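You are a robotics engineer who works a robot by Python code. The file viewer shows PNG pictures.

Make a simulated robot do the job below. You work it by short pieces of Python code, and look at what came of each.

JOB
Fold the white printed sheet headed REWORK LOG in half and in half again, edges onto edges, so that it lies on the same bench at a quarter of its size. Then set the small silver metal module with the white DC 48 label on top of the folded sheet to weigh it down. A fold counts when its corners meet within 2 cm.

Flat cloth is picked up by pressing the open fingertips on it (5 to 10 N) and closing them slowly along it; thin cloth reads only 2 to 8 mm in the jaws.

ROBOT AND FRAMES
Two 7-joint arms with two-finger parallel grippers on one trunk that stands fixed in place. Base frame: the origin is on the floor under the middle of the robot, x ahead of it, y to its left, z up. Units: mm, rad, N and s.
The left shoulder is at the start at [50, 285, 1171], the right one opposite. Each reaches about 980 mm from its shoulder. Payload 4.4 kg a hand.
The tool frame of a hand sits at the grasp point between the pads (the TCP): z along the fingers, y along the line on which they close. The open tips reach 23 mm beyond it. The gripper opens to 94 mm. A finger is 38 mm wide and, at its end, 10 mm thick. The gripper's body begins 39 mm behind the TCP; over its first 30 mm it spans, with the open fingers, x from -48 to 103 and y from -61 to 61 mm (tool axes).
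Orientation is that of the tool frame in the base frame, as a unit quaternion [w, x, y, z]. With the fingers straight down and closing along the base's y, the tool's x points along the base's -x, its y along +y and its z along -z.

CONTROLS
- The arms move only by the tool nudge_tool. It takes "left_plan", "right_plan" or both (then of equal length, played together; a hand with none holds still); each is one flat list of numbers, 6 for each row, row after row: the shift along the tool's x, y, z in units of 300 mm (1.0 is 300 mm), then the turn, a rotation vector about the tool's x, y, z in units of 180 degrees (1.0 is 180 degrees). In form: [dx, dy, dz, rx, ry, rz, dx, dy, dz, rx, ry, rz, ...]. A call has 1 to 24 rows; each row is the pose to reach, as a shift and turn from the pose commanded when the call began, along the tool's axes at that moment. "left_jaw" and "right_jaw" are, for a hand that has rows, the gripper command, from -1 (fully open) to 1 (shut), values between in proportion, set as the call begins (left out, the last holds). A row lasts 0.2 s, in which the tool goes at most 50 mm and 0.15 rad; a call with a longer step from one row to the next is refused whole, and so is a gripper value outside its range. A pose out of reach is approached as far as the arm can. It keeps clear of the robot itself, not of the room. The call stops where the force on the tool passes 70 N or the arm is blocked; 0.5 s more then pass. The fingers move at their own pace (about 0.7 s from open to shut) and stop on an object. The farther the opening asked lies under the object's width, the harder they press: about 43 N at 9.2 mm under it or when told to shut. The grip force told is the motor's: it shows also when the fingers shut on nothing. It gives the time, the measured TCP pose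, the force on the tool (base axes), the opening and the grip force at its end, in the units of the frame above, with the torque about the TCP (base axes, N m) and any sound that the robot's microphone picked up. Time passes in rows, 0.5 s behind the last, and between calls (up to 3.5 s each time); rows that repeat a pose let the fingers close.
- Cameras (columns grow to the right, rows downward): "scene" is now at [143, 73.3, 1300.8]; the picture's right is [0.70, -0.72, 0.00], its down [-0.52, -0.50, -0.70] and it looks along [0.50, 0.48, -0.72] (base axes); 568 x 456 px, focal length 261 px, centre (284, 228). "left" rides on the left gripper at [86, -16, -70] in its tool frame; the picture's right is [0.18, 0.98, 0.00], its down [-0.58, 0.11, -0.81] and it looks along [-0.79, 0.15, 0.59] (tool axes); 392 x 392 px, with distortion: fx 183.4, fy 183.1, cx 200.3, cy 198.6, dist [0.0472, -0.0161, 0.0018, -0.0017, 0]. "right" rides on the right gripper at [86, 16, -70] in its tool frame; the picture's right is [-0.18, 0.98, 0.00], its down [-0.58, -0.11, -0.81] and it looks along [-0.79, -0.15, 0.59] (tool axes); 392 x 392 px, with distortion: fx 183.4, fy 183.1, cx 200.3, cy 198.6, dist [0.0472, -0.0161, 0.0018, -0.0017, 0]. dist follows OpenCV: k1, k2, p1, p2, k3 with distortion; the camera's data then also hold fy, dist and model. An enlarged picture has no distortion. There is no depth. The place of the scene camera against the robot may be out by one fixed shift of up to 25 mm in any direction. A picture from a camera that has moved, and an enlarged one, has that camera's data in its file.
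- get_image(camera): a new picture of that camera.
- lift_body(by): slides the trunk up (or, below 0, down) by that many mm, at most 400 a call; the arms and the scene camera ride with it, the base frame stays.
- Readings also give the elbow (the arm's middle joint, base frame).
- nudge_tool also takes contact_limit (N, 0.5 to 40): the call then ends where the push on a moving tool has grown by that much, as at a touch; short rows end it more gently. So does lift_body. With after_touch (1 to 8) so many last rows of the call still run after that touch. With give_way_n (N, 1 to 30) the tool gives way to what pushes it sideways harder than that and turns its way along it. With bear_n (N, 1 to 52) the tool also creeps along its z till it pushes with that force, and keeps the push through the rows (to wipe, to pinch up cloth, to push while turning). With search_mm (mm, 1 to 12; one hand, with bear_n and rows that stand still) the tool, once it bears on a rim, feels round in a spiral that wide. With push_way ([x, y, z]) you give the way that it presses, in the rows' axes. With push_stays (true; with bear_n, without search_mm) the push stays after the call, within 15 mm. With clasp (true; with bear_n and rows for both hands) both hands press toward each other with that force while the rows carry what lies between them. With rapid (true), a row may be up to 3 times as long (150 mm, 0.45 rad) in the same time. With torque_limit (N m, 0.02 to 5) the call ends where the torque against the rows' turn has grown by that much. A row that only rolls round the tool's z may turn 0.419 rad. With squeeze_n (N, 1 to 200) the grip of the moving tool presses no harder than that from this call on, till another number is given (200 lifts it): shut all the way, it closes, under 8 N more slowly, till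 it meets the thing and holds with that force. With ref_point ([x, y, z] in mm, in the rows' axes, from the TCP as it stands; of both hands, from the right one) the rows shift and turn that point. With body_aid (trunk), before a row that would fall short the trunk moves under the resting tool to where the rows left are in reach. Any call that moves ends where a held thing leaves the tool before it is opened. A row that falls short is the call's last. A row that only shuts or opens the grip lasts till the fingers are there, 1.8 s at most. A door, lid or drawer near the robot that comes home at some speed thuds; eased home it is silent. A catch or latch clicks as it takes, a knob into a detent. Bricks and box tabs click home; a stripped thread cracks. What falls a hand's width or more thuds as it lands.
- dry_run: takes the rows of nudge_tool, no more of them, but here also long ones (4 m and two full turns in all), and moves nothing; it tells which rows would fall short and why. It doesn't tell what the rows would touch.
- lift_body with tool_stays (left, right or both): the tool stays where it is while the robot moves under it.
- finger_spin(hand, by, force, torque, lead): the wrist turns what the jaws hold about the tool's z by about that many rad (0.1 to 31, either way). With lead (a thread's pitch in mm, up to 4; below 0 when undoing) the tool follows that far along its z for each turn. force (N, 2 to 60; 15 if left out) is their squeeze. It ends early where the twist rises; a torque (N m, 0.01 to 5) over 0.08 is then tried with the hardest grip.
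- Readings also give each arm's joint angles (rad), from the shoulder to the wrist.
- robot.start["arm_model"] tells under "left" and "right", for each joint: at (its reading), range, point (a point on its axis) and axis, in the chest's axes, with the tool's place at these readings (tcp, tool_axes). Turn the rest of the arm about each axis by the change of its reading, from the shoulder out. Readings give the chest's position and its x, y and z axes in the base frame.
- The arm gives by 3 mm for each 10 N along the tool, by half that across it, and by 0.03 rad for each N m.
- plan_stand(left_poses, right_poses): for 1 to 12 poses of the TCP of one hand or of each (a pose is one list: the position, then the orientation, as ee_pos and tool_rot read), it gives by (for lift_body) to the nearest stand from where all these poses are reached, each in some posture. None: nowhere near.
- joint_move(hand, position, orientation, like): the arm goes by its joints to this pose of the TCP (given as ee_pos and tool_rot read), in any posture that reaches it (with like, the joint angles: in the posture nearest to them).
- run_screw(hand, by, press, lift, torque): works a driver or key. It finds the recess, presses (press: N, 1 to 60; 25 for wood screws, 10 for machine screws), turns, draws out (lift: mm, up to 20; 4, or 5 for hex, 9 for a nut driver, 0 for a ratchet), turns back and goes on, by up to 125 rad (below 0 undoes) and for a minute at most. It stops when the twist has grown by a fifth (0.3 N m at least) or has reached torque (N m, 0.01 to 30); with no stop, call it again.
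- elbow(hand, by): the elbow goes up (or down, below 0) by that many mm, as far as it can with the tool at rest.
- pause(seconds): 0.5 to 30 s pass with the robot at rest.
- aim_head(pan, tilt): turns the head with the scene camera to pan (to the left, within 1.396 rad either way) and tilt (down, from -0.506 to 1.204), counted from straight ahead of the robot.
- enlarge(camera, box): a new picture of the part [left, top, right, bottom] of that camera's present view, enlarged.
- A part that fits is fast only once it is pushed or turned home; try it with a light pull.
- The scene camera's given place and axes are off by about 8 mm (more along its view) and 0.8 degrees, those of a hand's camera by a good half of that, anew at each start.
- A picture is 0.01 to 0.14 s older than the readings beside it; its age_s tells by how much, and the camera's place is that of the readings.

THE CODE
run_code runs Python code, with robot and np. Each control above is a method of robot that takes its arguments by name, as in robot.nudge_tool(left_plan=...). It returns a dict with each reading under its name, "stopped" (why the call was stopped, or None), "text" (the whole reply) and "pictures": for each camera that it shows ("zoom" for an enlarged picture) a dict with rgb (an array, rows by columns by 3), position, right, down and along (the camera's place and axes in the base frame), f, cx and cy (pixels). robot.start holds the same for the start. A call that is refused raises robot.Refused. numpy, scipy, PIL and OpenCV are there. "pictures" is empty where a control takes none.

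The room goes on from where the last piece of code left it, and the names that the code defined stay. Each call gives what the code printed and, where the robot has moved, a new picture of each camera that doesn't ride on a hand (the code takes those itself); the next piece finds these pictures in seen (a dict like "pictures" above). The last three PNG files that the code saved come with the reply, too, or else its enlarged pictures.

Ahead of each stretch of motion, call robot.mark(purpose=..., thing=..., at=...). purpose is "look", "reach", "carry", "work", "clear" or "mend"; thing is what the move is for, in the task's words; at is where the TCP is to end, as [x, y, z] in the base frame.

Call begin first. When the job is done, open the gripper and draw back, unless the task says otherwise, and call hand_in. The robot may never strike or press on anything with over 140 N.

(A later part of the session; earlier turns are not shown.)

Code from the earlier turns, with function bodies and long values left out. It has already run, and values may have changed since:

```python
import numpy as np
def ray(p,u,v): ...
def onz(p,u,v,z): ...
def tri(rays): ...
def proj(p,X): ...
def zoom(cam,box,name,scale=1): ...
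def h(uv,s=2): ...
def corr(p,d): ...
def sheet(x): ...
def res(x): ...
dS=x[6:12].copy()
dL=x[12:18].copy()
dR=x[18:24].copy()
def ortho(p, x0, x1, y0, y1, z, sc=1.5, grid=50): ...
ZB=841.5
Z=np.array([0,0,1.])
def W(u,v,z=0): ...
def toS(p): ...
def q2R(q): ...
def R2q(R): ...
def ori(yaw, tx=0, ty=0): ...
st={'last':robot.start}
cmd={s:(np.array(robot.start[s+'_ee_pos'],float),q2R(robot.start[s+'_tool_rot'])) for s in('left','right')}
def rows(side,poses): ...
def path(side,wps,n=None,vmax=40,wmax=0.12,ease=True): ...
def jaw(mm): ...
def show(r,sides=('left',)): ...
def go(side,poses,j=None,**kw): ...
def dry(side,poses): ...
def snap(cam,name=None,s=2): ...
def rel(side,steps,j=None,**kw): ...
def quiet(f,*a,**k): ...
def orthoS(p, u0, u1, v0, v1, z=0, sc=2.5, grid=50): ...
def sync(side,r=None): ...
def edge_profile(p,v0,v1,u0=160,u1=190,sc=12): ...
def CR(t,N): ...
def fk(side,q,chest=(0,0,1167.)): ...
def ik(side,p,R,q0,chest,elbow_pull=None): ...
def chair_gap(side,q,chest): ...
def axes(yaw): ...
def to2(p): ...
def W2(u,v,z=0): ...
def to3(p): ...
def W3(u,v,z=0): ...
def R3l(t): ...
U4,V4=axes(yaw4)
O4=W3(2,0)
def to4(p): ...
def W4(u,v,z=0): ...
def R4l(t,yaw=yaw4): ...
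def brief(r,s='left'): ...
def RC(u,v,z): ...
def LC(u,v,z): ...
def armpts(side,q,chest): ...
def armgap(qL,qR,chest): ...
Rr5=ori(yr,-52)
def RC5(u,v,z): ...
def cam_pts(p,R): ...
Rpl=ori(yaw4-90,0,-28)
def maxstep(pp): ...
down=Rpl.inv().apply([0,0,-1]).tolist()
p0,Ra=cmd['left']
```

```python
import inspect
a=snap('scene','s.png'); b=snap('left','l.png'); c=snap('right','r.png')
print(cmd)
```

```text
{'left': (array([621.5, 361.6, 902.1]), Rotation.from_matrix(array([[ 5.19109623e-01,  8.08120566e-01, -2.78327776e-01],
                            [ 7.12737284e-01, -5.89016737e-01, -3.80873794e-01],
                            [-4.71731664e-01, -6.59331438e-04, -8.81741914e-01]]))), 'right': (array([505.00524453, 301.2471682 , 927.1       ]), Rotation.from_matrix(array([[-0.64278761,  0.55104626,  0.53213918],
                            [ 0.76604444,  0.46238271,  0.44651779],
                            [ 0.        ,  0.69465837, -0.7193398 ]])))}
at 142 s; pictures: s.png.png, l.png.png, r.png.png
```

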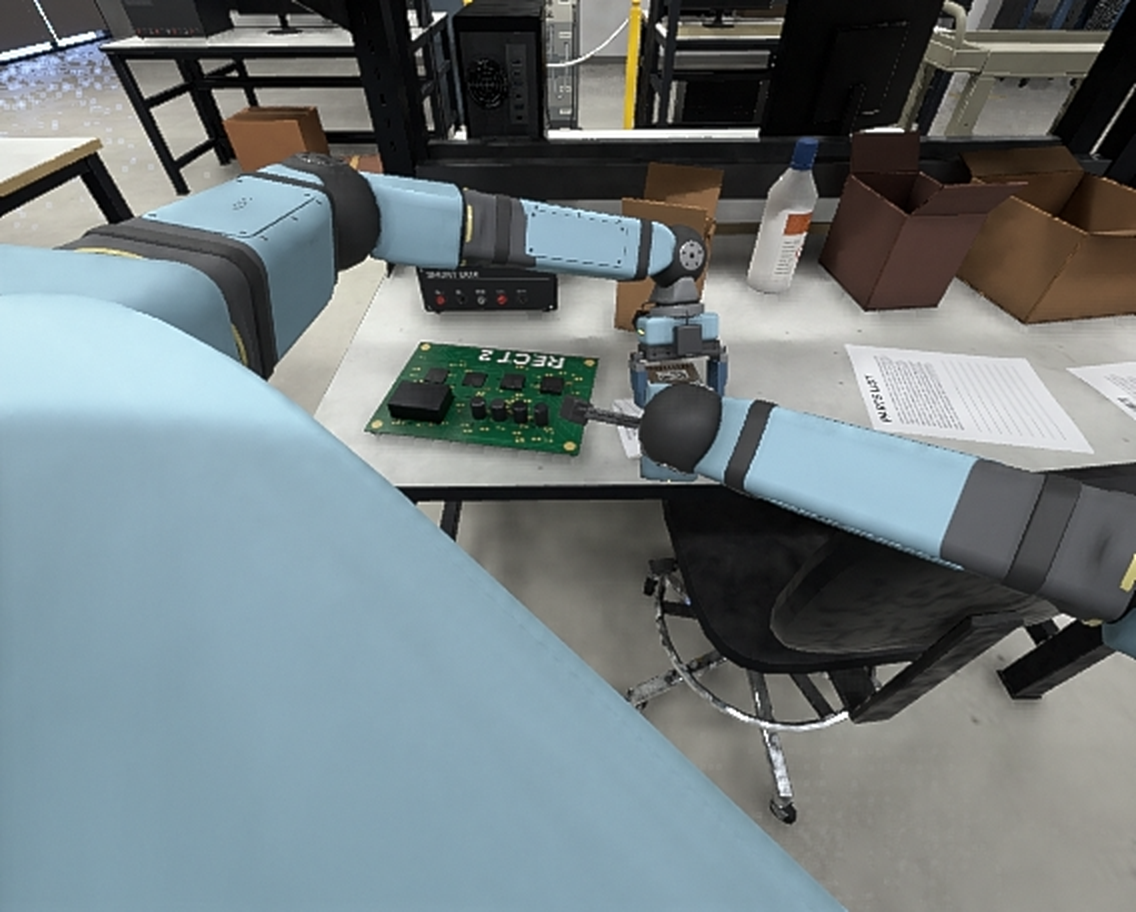

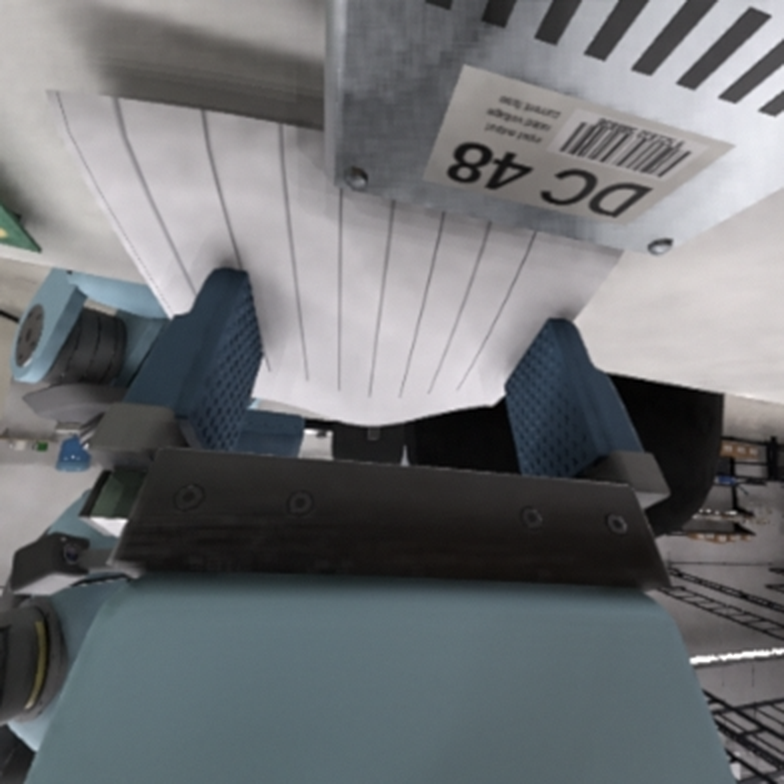

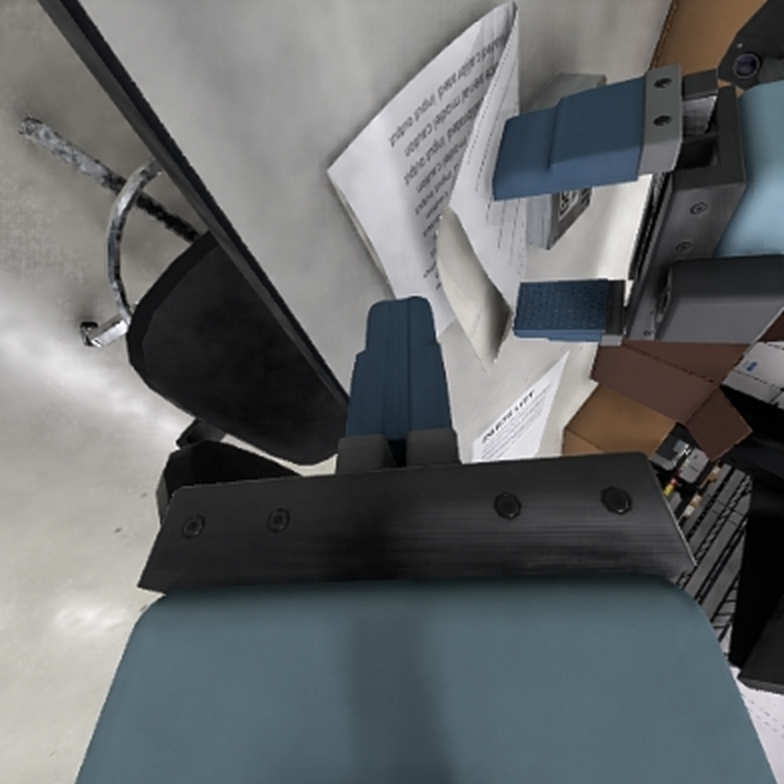

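```python
import os, time
fs=sorted([f for f in os.listdir('.') if f.endswith('.png')],key=os.path.getmtime)
print(os.getcwd(),[(f,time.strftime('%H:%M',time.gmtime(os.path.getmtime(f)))) for f in fs])
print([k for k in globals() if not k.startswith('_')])
print(dS,dR,dL)
print(st['last']['text'])
```

```text
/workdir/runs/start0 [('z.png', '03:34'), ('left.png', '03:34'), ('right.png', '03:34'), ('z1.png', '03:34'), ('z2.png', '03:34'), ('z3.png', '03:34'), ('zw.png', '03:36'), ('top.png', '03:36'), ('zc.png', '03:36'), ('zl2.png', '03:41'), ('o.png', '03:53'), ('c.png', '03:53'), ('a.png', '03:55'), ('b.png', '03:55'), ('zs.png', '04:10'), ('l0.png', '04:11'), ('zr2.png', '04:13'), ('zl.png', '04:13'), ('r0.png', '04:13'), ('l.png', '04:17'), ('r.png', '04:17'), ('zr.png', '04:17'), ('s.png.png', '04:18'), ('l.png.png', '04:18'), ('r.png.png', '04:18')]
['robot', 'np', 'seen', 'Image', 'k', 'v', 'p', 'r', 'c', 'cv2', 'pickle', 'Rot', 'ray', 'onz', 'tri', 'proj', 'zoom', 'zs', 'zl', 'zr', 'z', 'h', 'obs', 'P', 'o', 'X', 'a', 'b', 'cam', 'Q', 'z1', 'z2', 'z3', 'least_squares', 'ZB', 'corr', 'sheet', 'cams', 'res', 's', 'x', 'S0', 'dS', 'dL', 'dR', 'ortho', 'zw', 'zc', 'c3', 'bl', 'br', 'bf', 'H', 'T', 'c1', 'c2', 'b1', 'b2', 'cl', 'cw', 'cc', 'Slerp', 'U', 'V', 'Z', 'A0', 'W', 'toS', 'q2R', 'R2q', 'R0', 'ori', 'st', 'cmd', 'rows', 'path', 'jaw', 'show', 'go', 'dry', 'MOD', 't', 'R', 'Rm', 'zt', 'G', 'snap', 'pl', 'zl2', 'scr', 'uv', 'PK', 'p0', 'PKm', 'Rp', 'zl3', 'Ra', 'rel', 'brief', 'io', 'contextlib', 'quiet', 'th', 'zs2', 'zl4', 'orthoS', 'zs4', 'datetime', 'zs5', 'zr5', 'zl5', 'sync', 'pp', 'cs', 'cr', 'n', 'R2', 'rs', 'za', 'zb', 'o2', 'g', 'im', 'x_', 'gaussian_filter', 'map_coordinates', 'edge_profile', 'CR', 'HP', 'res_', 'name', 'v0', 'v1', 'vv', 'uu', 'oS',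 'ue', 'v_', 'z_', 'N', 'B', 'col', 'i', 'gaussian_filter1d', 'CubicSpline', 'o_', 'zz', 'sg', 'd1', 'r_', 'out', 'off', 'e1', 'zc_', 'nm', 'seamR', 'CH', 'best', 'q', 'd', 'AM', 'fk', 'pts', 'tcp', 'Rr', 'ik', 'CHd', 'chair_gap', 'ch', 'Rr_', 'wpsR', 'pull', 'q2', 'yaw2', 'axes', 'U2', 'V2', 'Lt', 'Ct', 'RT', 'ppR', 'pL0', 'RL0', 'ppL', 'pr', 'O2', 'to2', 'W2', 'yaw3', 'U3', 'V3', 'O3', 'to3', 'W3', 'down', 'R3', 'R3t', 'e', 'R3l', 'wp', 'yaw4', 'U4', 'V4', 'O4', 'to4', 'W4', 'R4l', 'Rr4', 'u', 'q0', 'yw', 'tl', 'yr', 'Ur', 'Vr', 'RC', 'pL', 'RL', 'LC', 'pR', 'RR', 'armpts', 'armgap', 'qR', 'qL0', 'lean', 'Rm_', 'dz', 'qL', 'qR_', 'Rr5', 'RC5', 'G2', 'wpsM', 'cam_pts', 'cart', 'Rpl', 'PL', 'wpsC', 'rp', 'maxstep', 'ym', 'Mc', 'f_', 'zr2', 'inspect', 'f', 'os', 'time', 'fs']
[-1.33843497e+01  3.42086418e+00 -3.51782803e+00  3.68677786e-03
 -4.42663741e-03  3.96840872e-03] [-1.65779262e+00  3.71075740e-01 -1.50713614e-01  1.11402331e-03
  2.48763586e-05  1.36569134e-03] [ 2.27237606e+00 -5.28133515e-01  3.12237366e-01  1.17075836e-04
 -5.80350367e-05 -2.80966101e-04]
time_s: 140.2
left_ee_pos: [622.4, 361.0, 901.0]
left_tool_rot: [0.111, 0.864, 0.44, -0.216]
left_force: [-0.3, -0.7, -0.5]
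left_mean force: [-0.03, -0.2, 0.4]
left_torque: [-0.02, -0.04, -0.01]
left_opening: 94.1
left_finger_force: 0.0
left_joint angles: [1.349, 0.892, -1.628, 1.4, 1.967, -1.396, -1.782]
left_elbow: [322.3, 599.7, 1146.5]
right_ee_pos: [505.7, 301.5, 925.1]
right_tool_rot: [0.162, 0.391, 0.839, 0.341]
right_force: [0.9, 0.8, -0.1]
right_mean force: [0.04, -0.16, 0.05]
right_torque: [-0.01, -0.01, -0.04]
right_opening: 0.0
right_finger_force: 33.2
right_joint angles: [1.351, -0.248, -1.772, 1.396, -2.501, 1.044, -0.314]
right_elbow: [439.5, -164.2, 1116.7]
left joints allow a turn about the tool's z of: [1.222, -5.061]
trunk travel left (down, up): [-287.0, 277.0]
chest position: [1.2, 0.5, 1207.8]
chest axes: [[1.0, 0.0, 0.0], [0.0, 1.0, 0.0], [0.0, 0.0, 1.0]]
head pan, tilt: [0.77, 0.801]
at 142 s; pictures: none, as the robot has not moved
```

View /workdir/runs/start0/zr2.png

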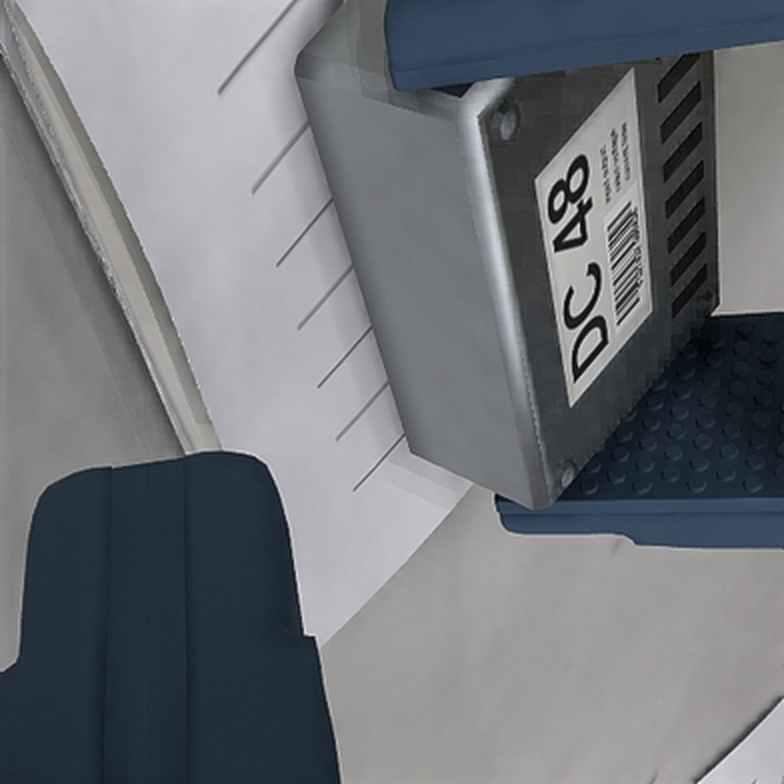

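View /workdir/runs/start0/zl.png

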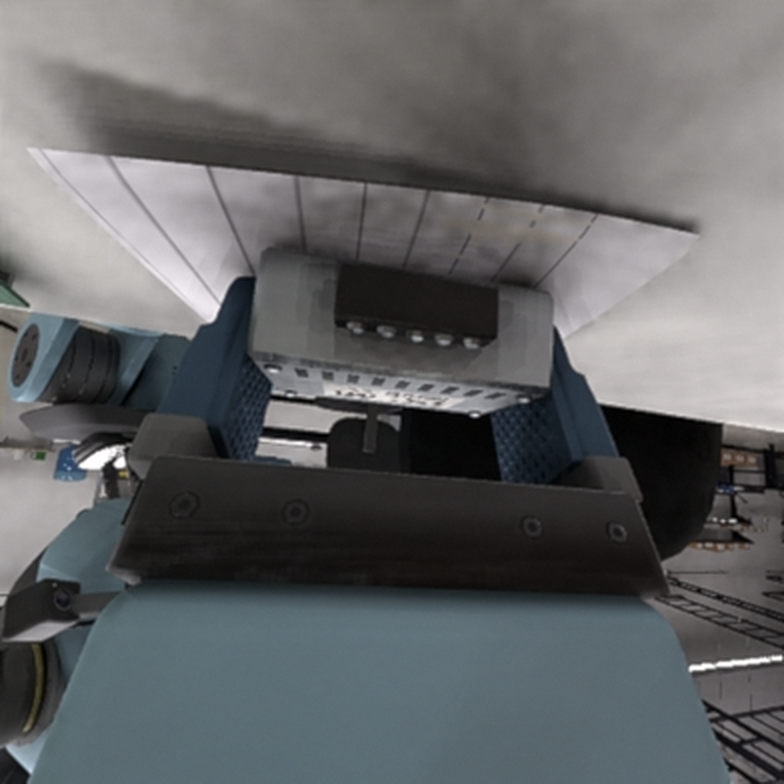

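View /workdir/runs/start0/r0.png

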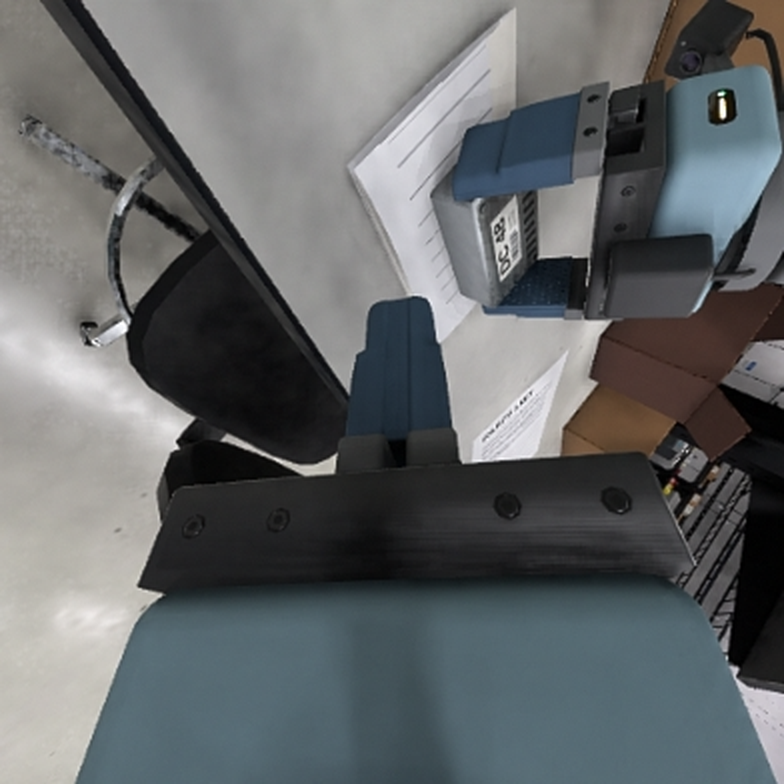

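View /workdir/runs/start0/zs.png

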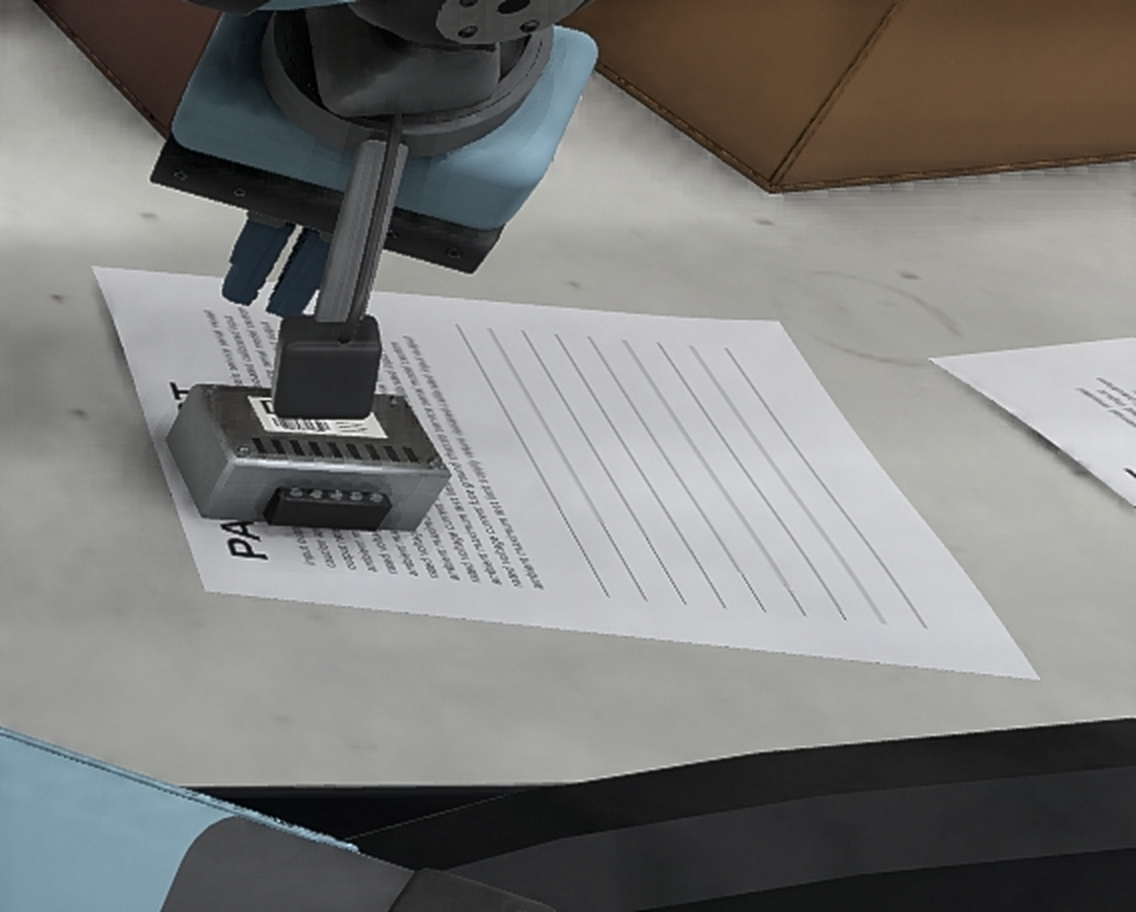

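View /workdir/runs/start0/zr.png

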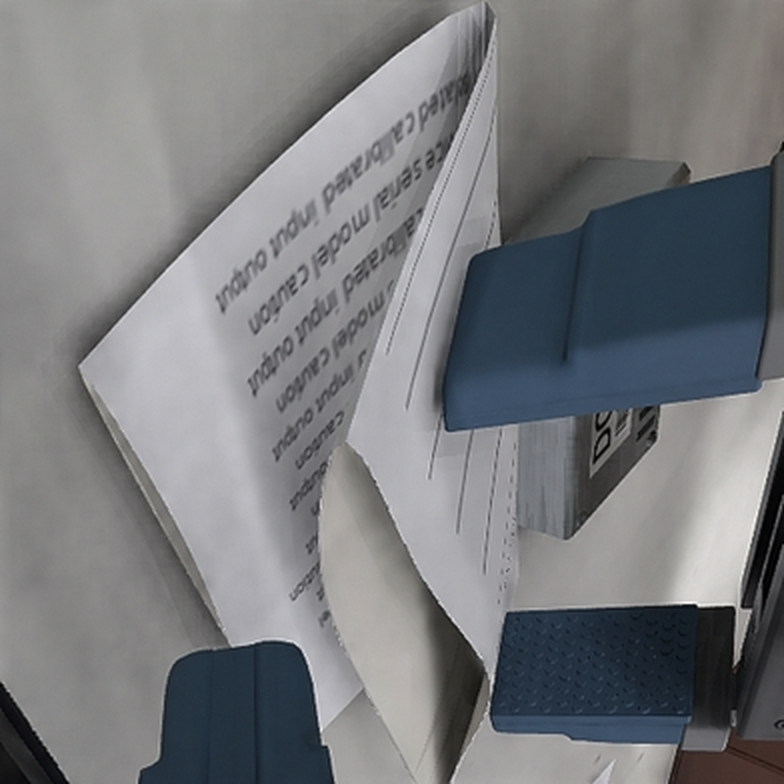

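```python
pr_=snap('right'); pl_=snap('left')
prc=corr(pr_,dR); plc=corr(pl_,dL)
def onu(p,uv,u):
    o,d=ray(p,*h(uv)); t=(u-(o-O4)@U4)/(d@U4); return to4(o+t*d)
print('O4',O4,'cam R',to4(prc['position']),'cam L',to4(plc['position']))
print('bottom front corner',to4(onz(prc,*h((328,170)),ZB+1)))
X,e=tri([ray(prc,*h((513,3))),ray(plc,*h((48,90)))]);print('crease -u end',to4(X),e)
for u in(-50,-45,-40): print('wing corner',onu(prc,(452,207),u))
zr=zoom('right',[150,0,350,200],'zr')
zl=zoom('left',[150,0,392,242],'zl')
for uv in[(335,185),(668,256),(355,178),(660,246)]:
    print(uv,to4(onz(plc,*h(uv),ZB+28)))
```

```text
O4 [613.98824841 389.14089436 841.5       ] cam R [-130.3997363  -150.82113401  143.44928639] cam L [ 9.62201281 91.69974162 80.71223737]
bottom front corner [-52.78625964 -84.8707236    1.        ]
crease -u end [-52.59310909  15.18613495  15.78018864] [1.1, 1.1]
wing corner [-50.         -81.73244296  62.23127064]
wing corner [-45.         -77.43586848  57.18038245]
wing corner [-40.         -73.139294    52.12949425]
(335, 185) [ 3.164714   21.31465304 28.        ]
(668, 256) [83.08738695 18.2960901  28.        ]
(355, 178) [ 7.09435841 24.40481207 28.        ]
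(660, 246) [78.04121719 21.2854094  28.        ]
at 142 s; pictures: zr.png, zl.png
```

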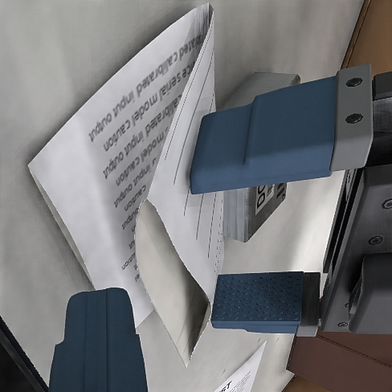

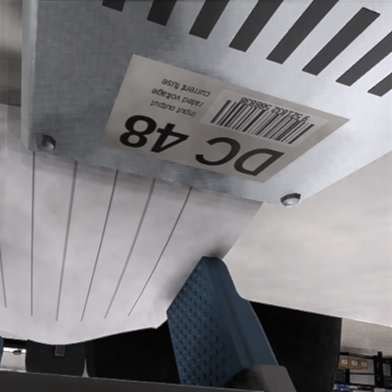

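```python
r0=st['last']; ch=np.array(r0['chest position'])
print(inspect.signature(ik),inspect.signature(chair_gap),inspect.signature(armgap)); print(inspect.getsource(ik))
wps=[(RC5(-39,-98,73),ori(-50,-48)),(RC5(-41,-70,70),Rr5),(RC5(-41,-67,50),Rr5),(RC5(-41,-70,28),Rr5),(RC5(-41,-69,6),Rr5)]
pp=path('right',wps,vmax=13,wmax=.05)
print(len(pp)); dry('right',pp)
```

```text
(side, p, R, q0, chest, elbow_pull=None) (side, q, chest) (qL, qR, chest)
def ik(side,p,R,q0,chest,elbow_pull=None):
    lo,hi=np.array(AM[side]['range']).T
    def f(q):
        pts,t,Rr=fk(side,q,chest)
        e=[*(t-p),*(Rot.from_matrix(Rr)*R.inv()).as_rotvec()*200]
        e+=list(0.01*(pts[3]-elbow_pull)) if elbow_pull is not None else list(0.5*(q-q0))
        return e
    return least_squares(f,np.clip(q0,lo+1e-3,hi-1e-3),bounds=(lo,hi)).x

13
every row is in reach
at 142 s; pictures: scene
```

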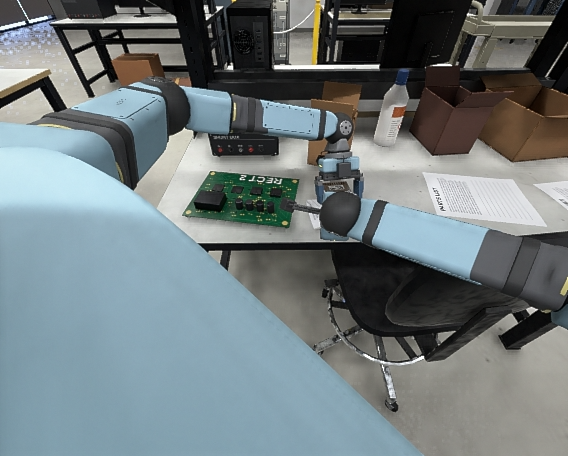

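```python
qR=np.array(r0['right_joint angles']);qL=np.array(r0['left_joint angles'])
g=[]
for p,R in pp:
    qR=ik('right',p,R,qR,ch); g.append((round(float(np.min(chair_gap('right',qR,ch)))) if np.ndim(chair_gap('right',qR,ch))==0 else chair_gap('right',qR,ch),armgap(qL,qR,ch)))
print(g[::3],g[-1])
```

```text
[(130, np.float64(223.35838943897573)), (130, np.float64(197.06702167587255)), (123, np.float64(189.75319236172135)), (110, np.float64(215.7671435908)), (102, np.float64(232.34780235650595))] (102, np.float64(232.34780235650595))
at 142 s; pictures: none, as the robot has not moved
```

```python
robot.mark(purpose='mend',thing='REWORK LOG sheet: press the sprung second fold shut',at=[float(a) for a in RC5(-41,-69,3)])
r=quiet(go,'right',pp)
zr=snap('right','r'); zl=snap('left','l')
```

```text
>> right uvz [-45.2 -80.2  24.3] F [-0.14  0.02  0.3 ] T [ 0.018 -0.024  0.02 ] open 0.0 33.3 stop None elbow z 1075.6
at 145 s; pictures: scene, r.png, l.png
```

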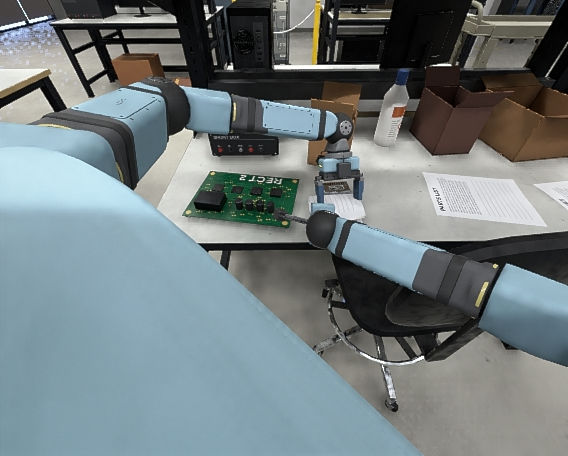

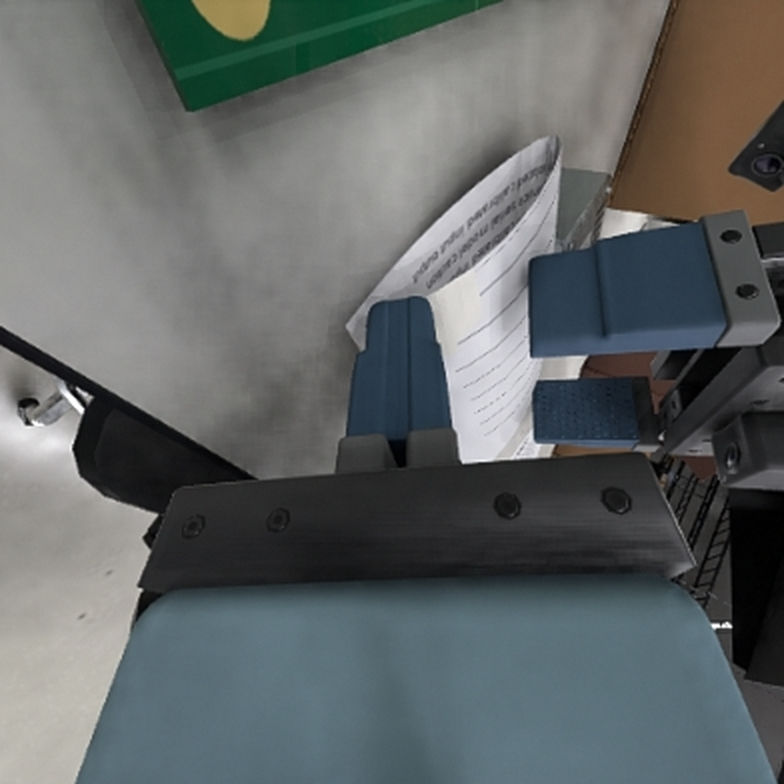

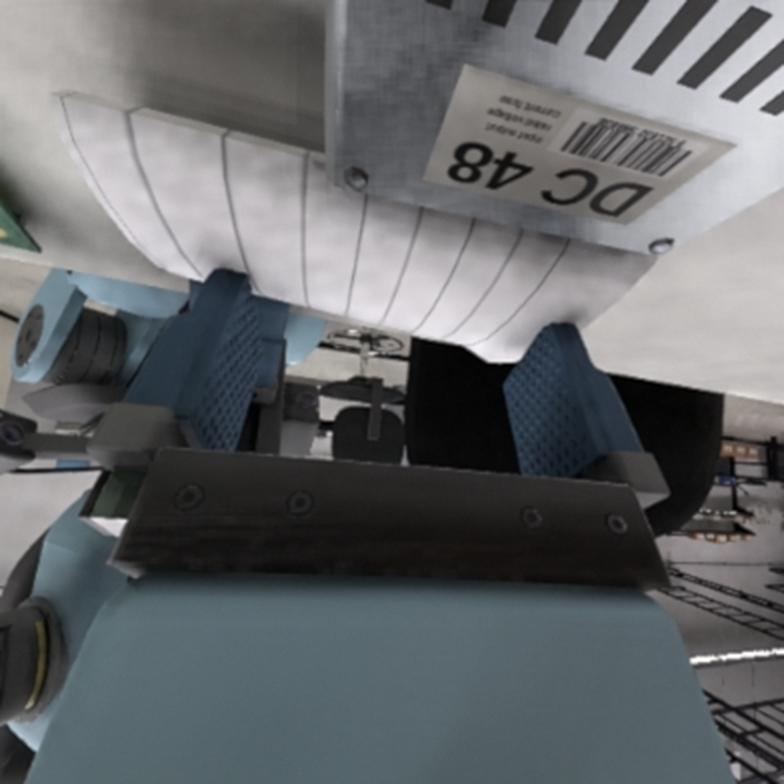

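```python
zr=zoom('right',[150,50,310,210],'zr',2)
zs=zoom('scene',[295,175,385,240],'zs',2)
pr_=snap('right'); pl_=snap('left'); prc=corr(pr_,dR); plc=corr(pl_,dL)
print('bottom front corner',to4(onz(prc,*h((345,327)),ZB+1)))
X,e=tri([ray(prc,*h((557,136))),ray(plc,*h((52,93)))]);print('crease -u end',to4(X),e)
```

```text
bottom front corner [-53.63390601 -76.51307458   1.        ]
crease -u end [-46.30666636  22.02296576  22.26997193] [0.9, 0.9]
at 145 s; pictures: zr.png, zs.png
```

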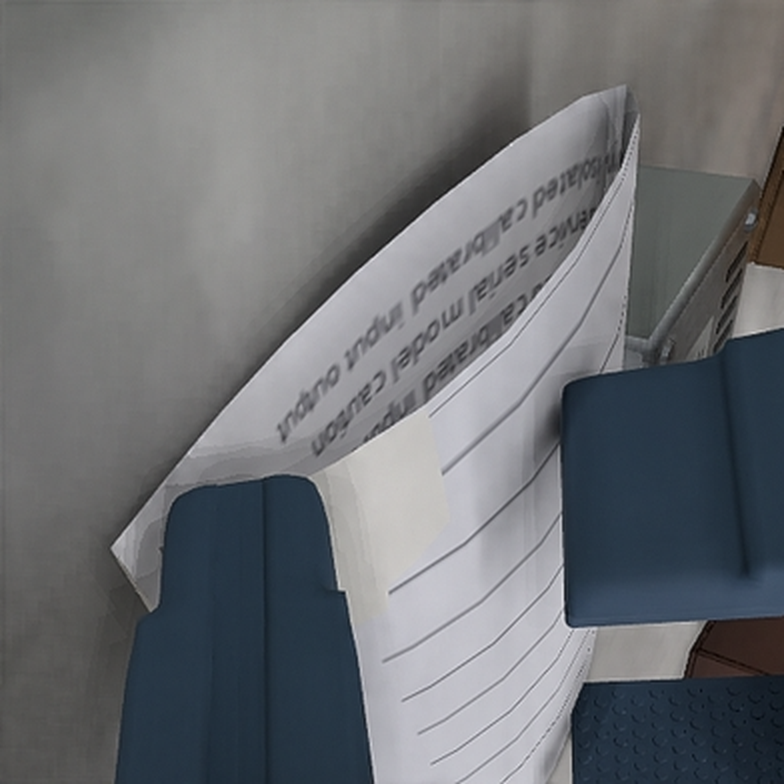

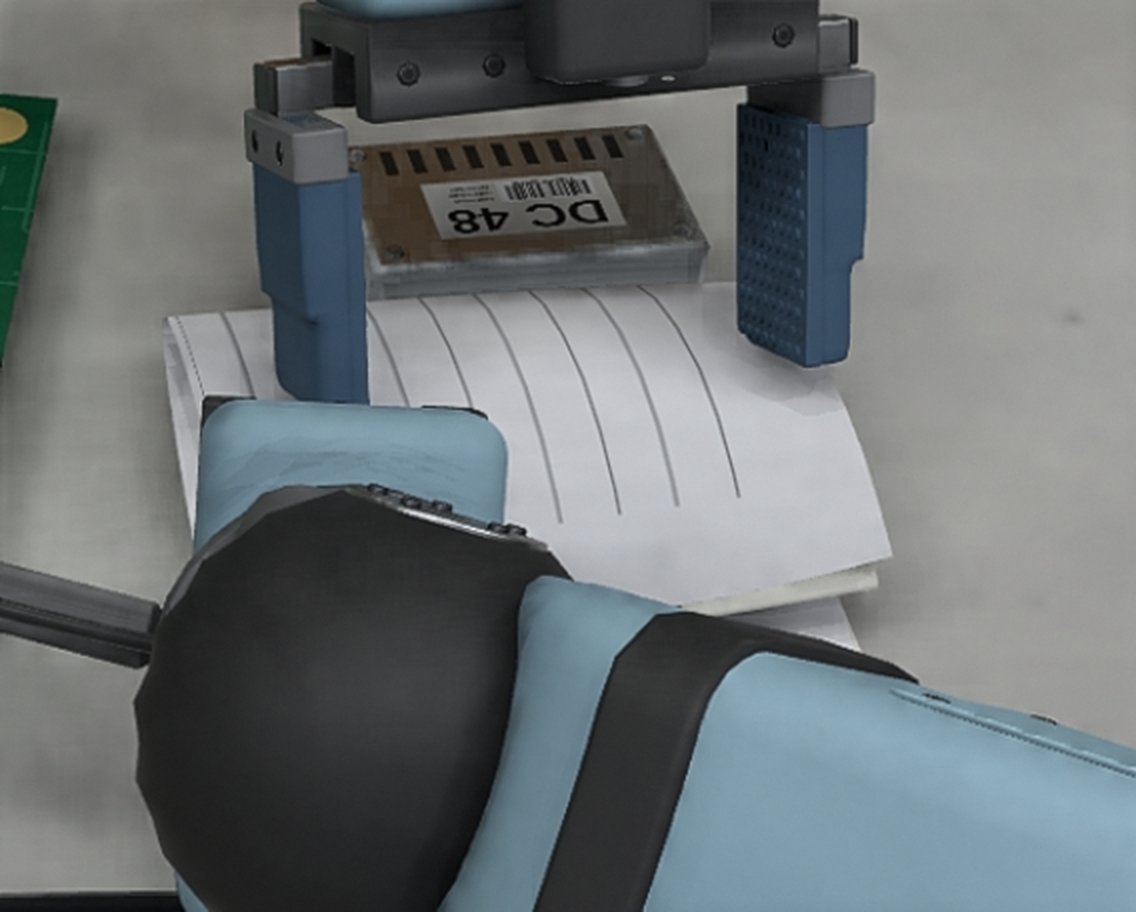

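```python
p,R=cmd['right']
r=quiet(go,'right',[(p,R)]*3,bear_n=4,push_way=R.inv().apply([0,0,-1]).tolist(),push_stays=True)
ym=-128.2
wps=[(W4(30,-6,71),ori(-126.5,0,-22)),(W4(42,28,70),ori(-128,0,-12)),(W4(44,45,58),ori(ym,0,-10))]
pp=path('left',wps,vmax=18,wmax=.06)
qL=np.array(r['left_joint angles']);qR=np.array(r['right_joint angles']);ch=np.array(r['chest position'])
for p,R in pp+[(W4(44,46,30),ori(ym,0,-10))]:
    qL=ik('left',p,R,qL,ch)
print(len(pp),qL.round(2),armgap(qL,qR,ch),[to4(x).round() for x in fk('left',qL,ch)[0][3:]])
dry('left',pp+[(W4(44,46,30),ori(ym,0,-10))])
```

```text
>> right uvz [-45.1 -81.7  23.1] F [0.1  0.15 0.57] T [ 0.037  0.051 -0.02 ] open 0.0 33.7 stop None elbow z 1071.6
9 [ 1.38  0.82 -1.7   1.28  1.7  -1.31 -1.81] 235.3040308905324 [array([-330.,   -4.,  307.]), array([-212.,   35.,  269.]), array([ 45.,  74., 190.]), array([ 45.,  65., 135.])]
every row is in reach
at 146 s; pictures: scene
```

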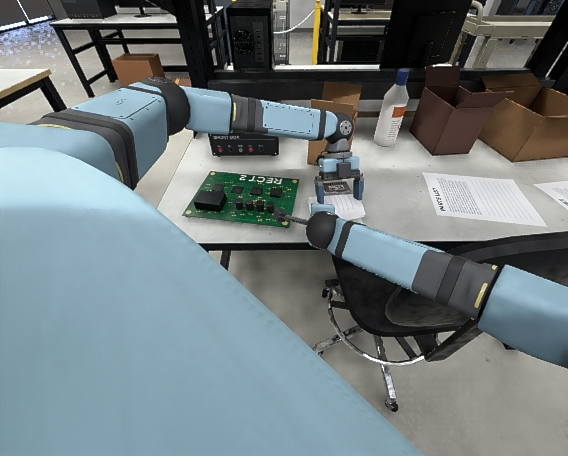

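```python
robot.mark(purpose='reach',thing='DC 48 module',at=[float(a) for a in W4(44,46,30)])
r=quiet(go,'left',pp); brief(r,'right')
pl_=snap('left','l'); zs=zoom('scene',[295,165,385,240],'zs',2); pr_=snap('right','r')
```

```text
>> left uvz [45.  44.3 56.4] F [-0.83 -0.73  0.3 ] T [0.   0.   0.01] open 94.1 0.1 stop None elbow z 1162.5
>> right uvz [-44.9 -82.3  22.6] F [-0.71  0.47  4.3 ] T [0.052 0.013 0.02 ] open 0.0 33.1 stop None elbow z 1072.8
at 149 s; pictures: scene, l.png, zs.png, r.png
```

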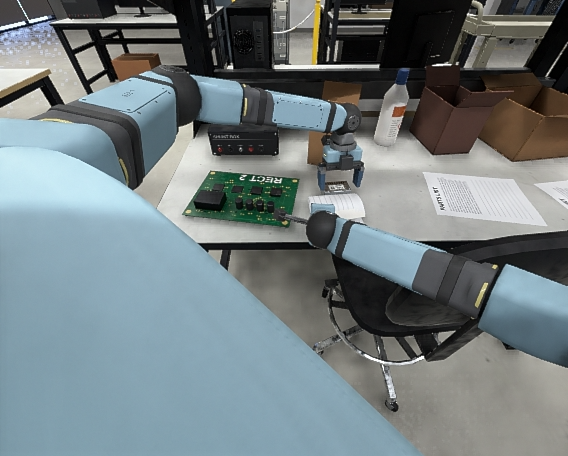

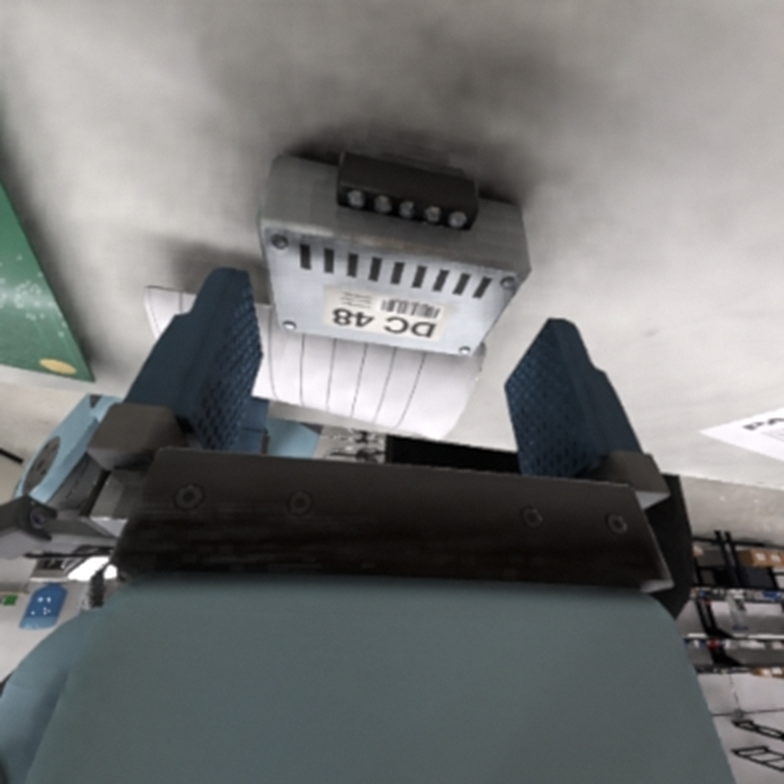

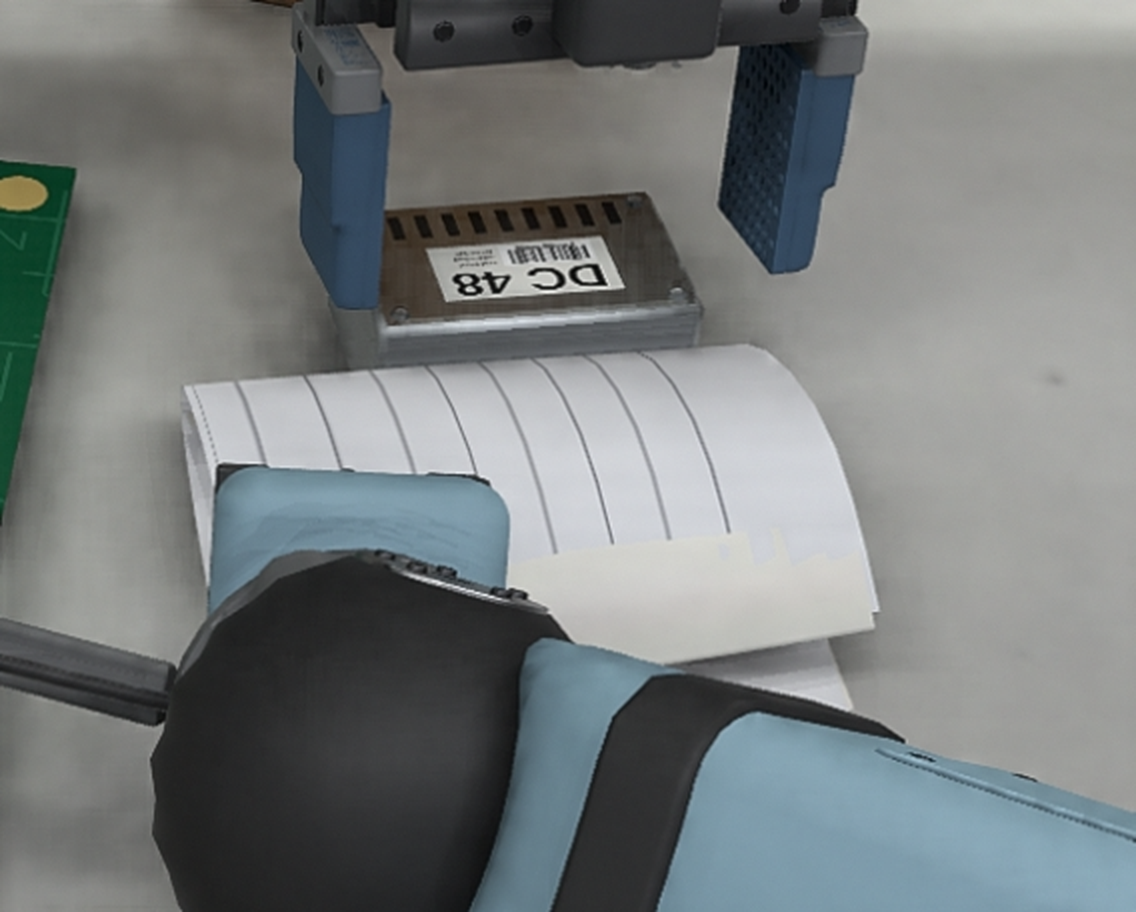

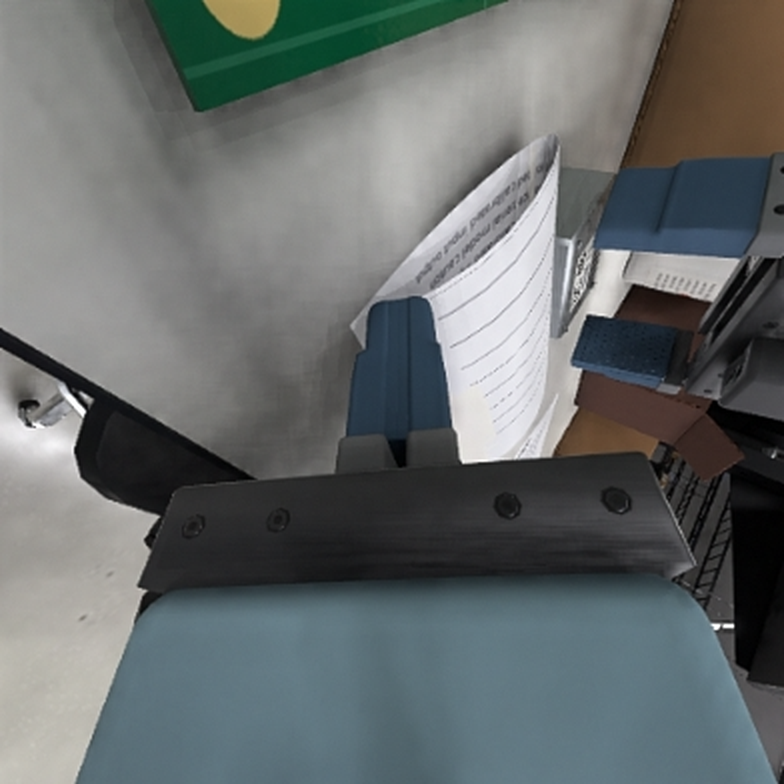

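```python
plc=corr(pl_,dL); prc=corr(pr_,dR); zsc=corr(zs,dS)
S=np.array([to4(onz(plc,*h(uv),ZB+28.5)) for uv in[(280,241),(508,283),(465,350),(290,325)]]);print(S.round(1),S.mean(0))
print('yaw',np.degrees(np.arctan2(S[1,1]-S[0,1],S[1,0]-S[0,0])),np.degrees(np.arctan2(S[2,1]-S[3,1],S[2,0]-S[3,0])))
for uv in[(633,201),(677,294),(400,317)]: print('scene screw',to4(onz(zsc,*h(uv),ZB+28.5)).round(1))
X,e=tri([ray(prc,*h((555,135))),ray(plc,*h((145,286)))]);print('crease -u end',to4(X).round(1),e)
X,e=tri([ray(prc,*h((555,135))),ray(plc,*h((145,286))),ray(zsc,*h((181,386)))]);print('crease -u end',to4(X).round(1),e)
for z_ in(10,15,20,25): print('crease +u end',z_,to4(onz(zsc,*h((752,345)),ZB+z_)).round(1),'top corner',to4(onz(zsc,*h((879,611)),ZB+z_)).round(1),to4(onz(zsc,*h((874,628)),ZB+z_)).round(1))
print('bottom edge',to4(onz(zsc,*h((850,705)),ZB+1)).round(1),to4(onz(zsc,*h((828,640)),ZB+1)).round(1))
zl=zoom('left',[60,120,260,240],'zl',2)
```

```text
[[10.2 67.1 28.5]
 [76.6 63.2 28.5]
 [74.7 26.2 28.5]
 [ 8.2 29.7 28.5]] [42.4481282  46.54951427 28.5       ]
yaw -3.3242731547200823 -2.9695979817214186
scene screw [82.3 71.5 28.5]
scene screw [80.2 33.6 28.5]
scene screw [12.5 36.  28.5]
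crease -u end [-43.8  26.3  16.6] [0.7, 0.7]
crease -u end [-42.1  29.1  17.9] [2.4, 0.9, 2.0]
crease +u end 10 [102.9  33.9  10. ] top corner [ 96.9 -62.   10. ] [ 93.7 -67.1  10. ]
crease +u end 15 [99.7 27.9 15. ] top corner [ 93.7 -66.9  15. ] [ 90.5 -72.   15. ]
crease +u end 20 [96.4 22.  20. ] top corner [ 90.5 -71.9  20. ] [ 87.4 -76.9  20. ]
crease +u end 25 [93.2 16.  25. ] top corner [ 87.4 -76.8  25. ] [ 84.3 -81.8  25. ]
bottom edge [ 84.6 -81.    1. ] [ 87.6 -60.3   1. ]
at 149 s; pictures: zl.png
```

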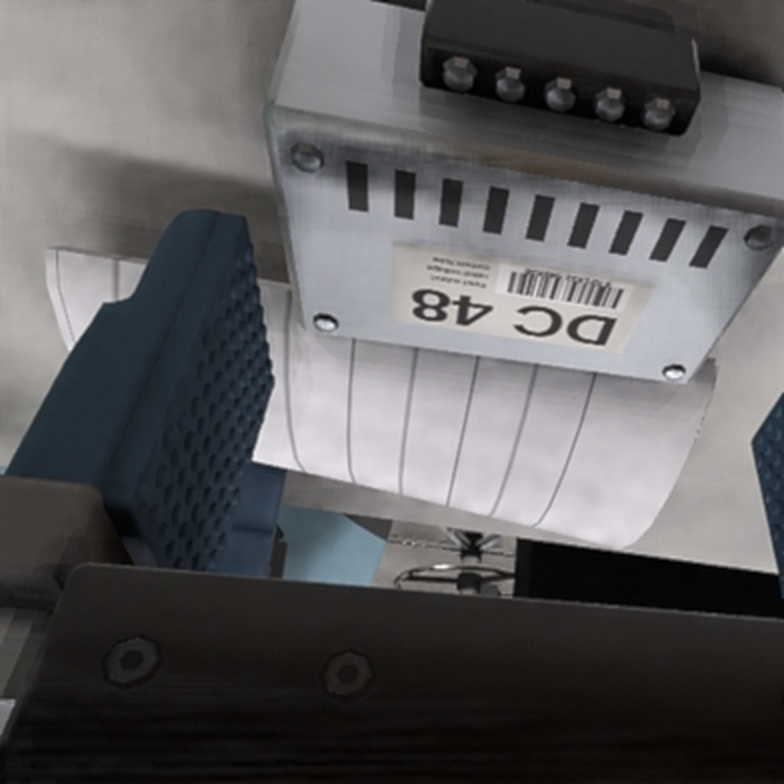

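```python
ym=-129;Rg=ori(ym,0,-10)
pp=path('left',[(W4(42.5,47.5,31),Rg)],n=5)
r=quiet(go,'left',pp,contact_limit=8)
if not r['stopped']:
    r=quiet(go,'left',[cmd['left']]*3,1.0)
pl_=snap('left','l'); zs=zoom('scene',[295,165,385,240],'zs',2); pr_=snap('right','r')
```

```text
>> left uvz [42.7 46.7 30.6] F [ 0.01 -0.36 -0.7 ] T [-0.014  0.002  0.   ] open 94.1 0.1 stop None elbow z 1150.4
>> left uvz [42.9 45.8 30.8] F [-0.16  0.09  1.26] T [-0.007  0.044  0.02 ] open 79.2 42.7 stop None elbow z 1150.4
at 153 s; pictures: scene, l.png, zs.png, r.png
```

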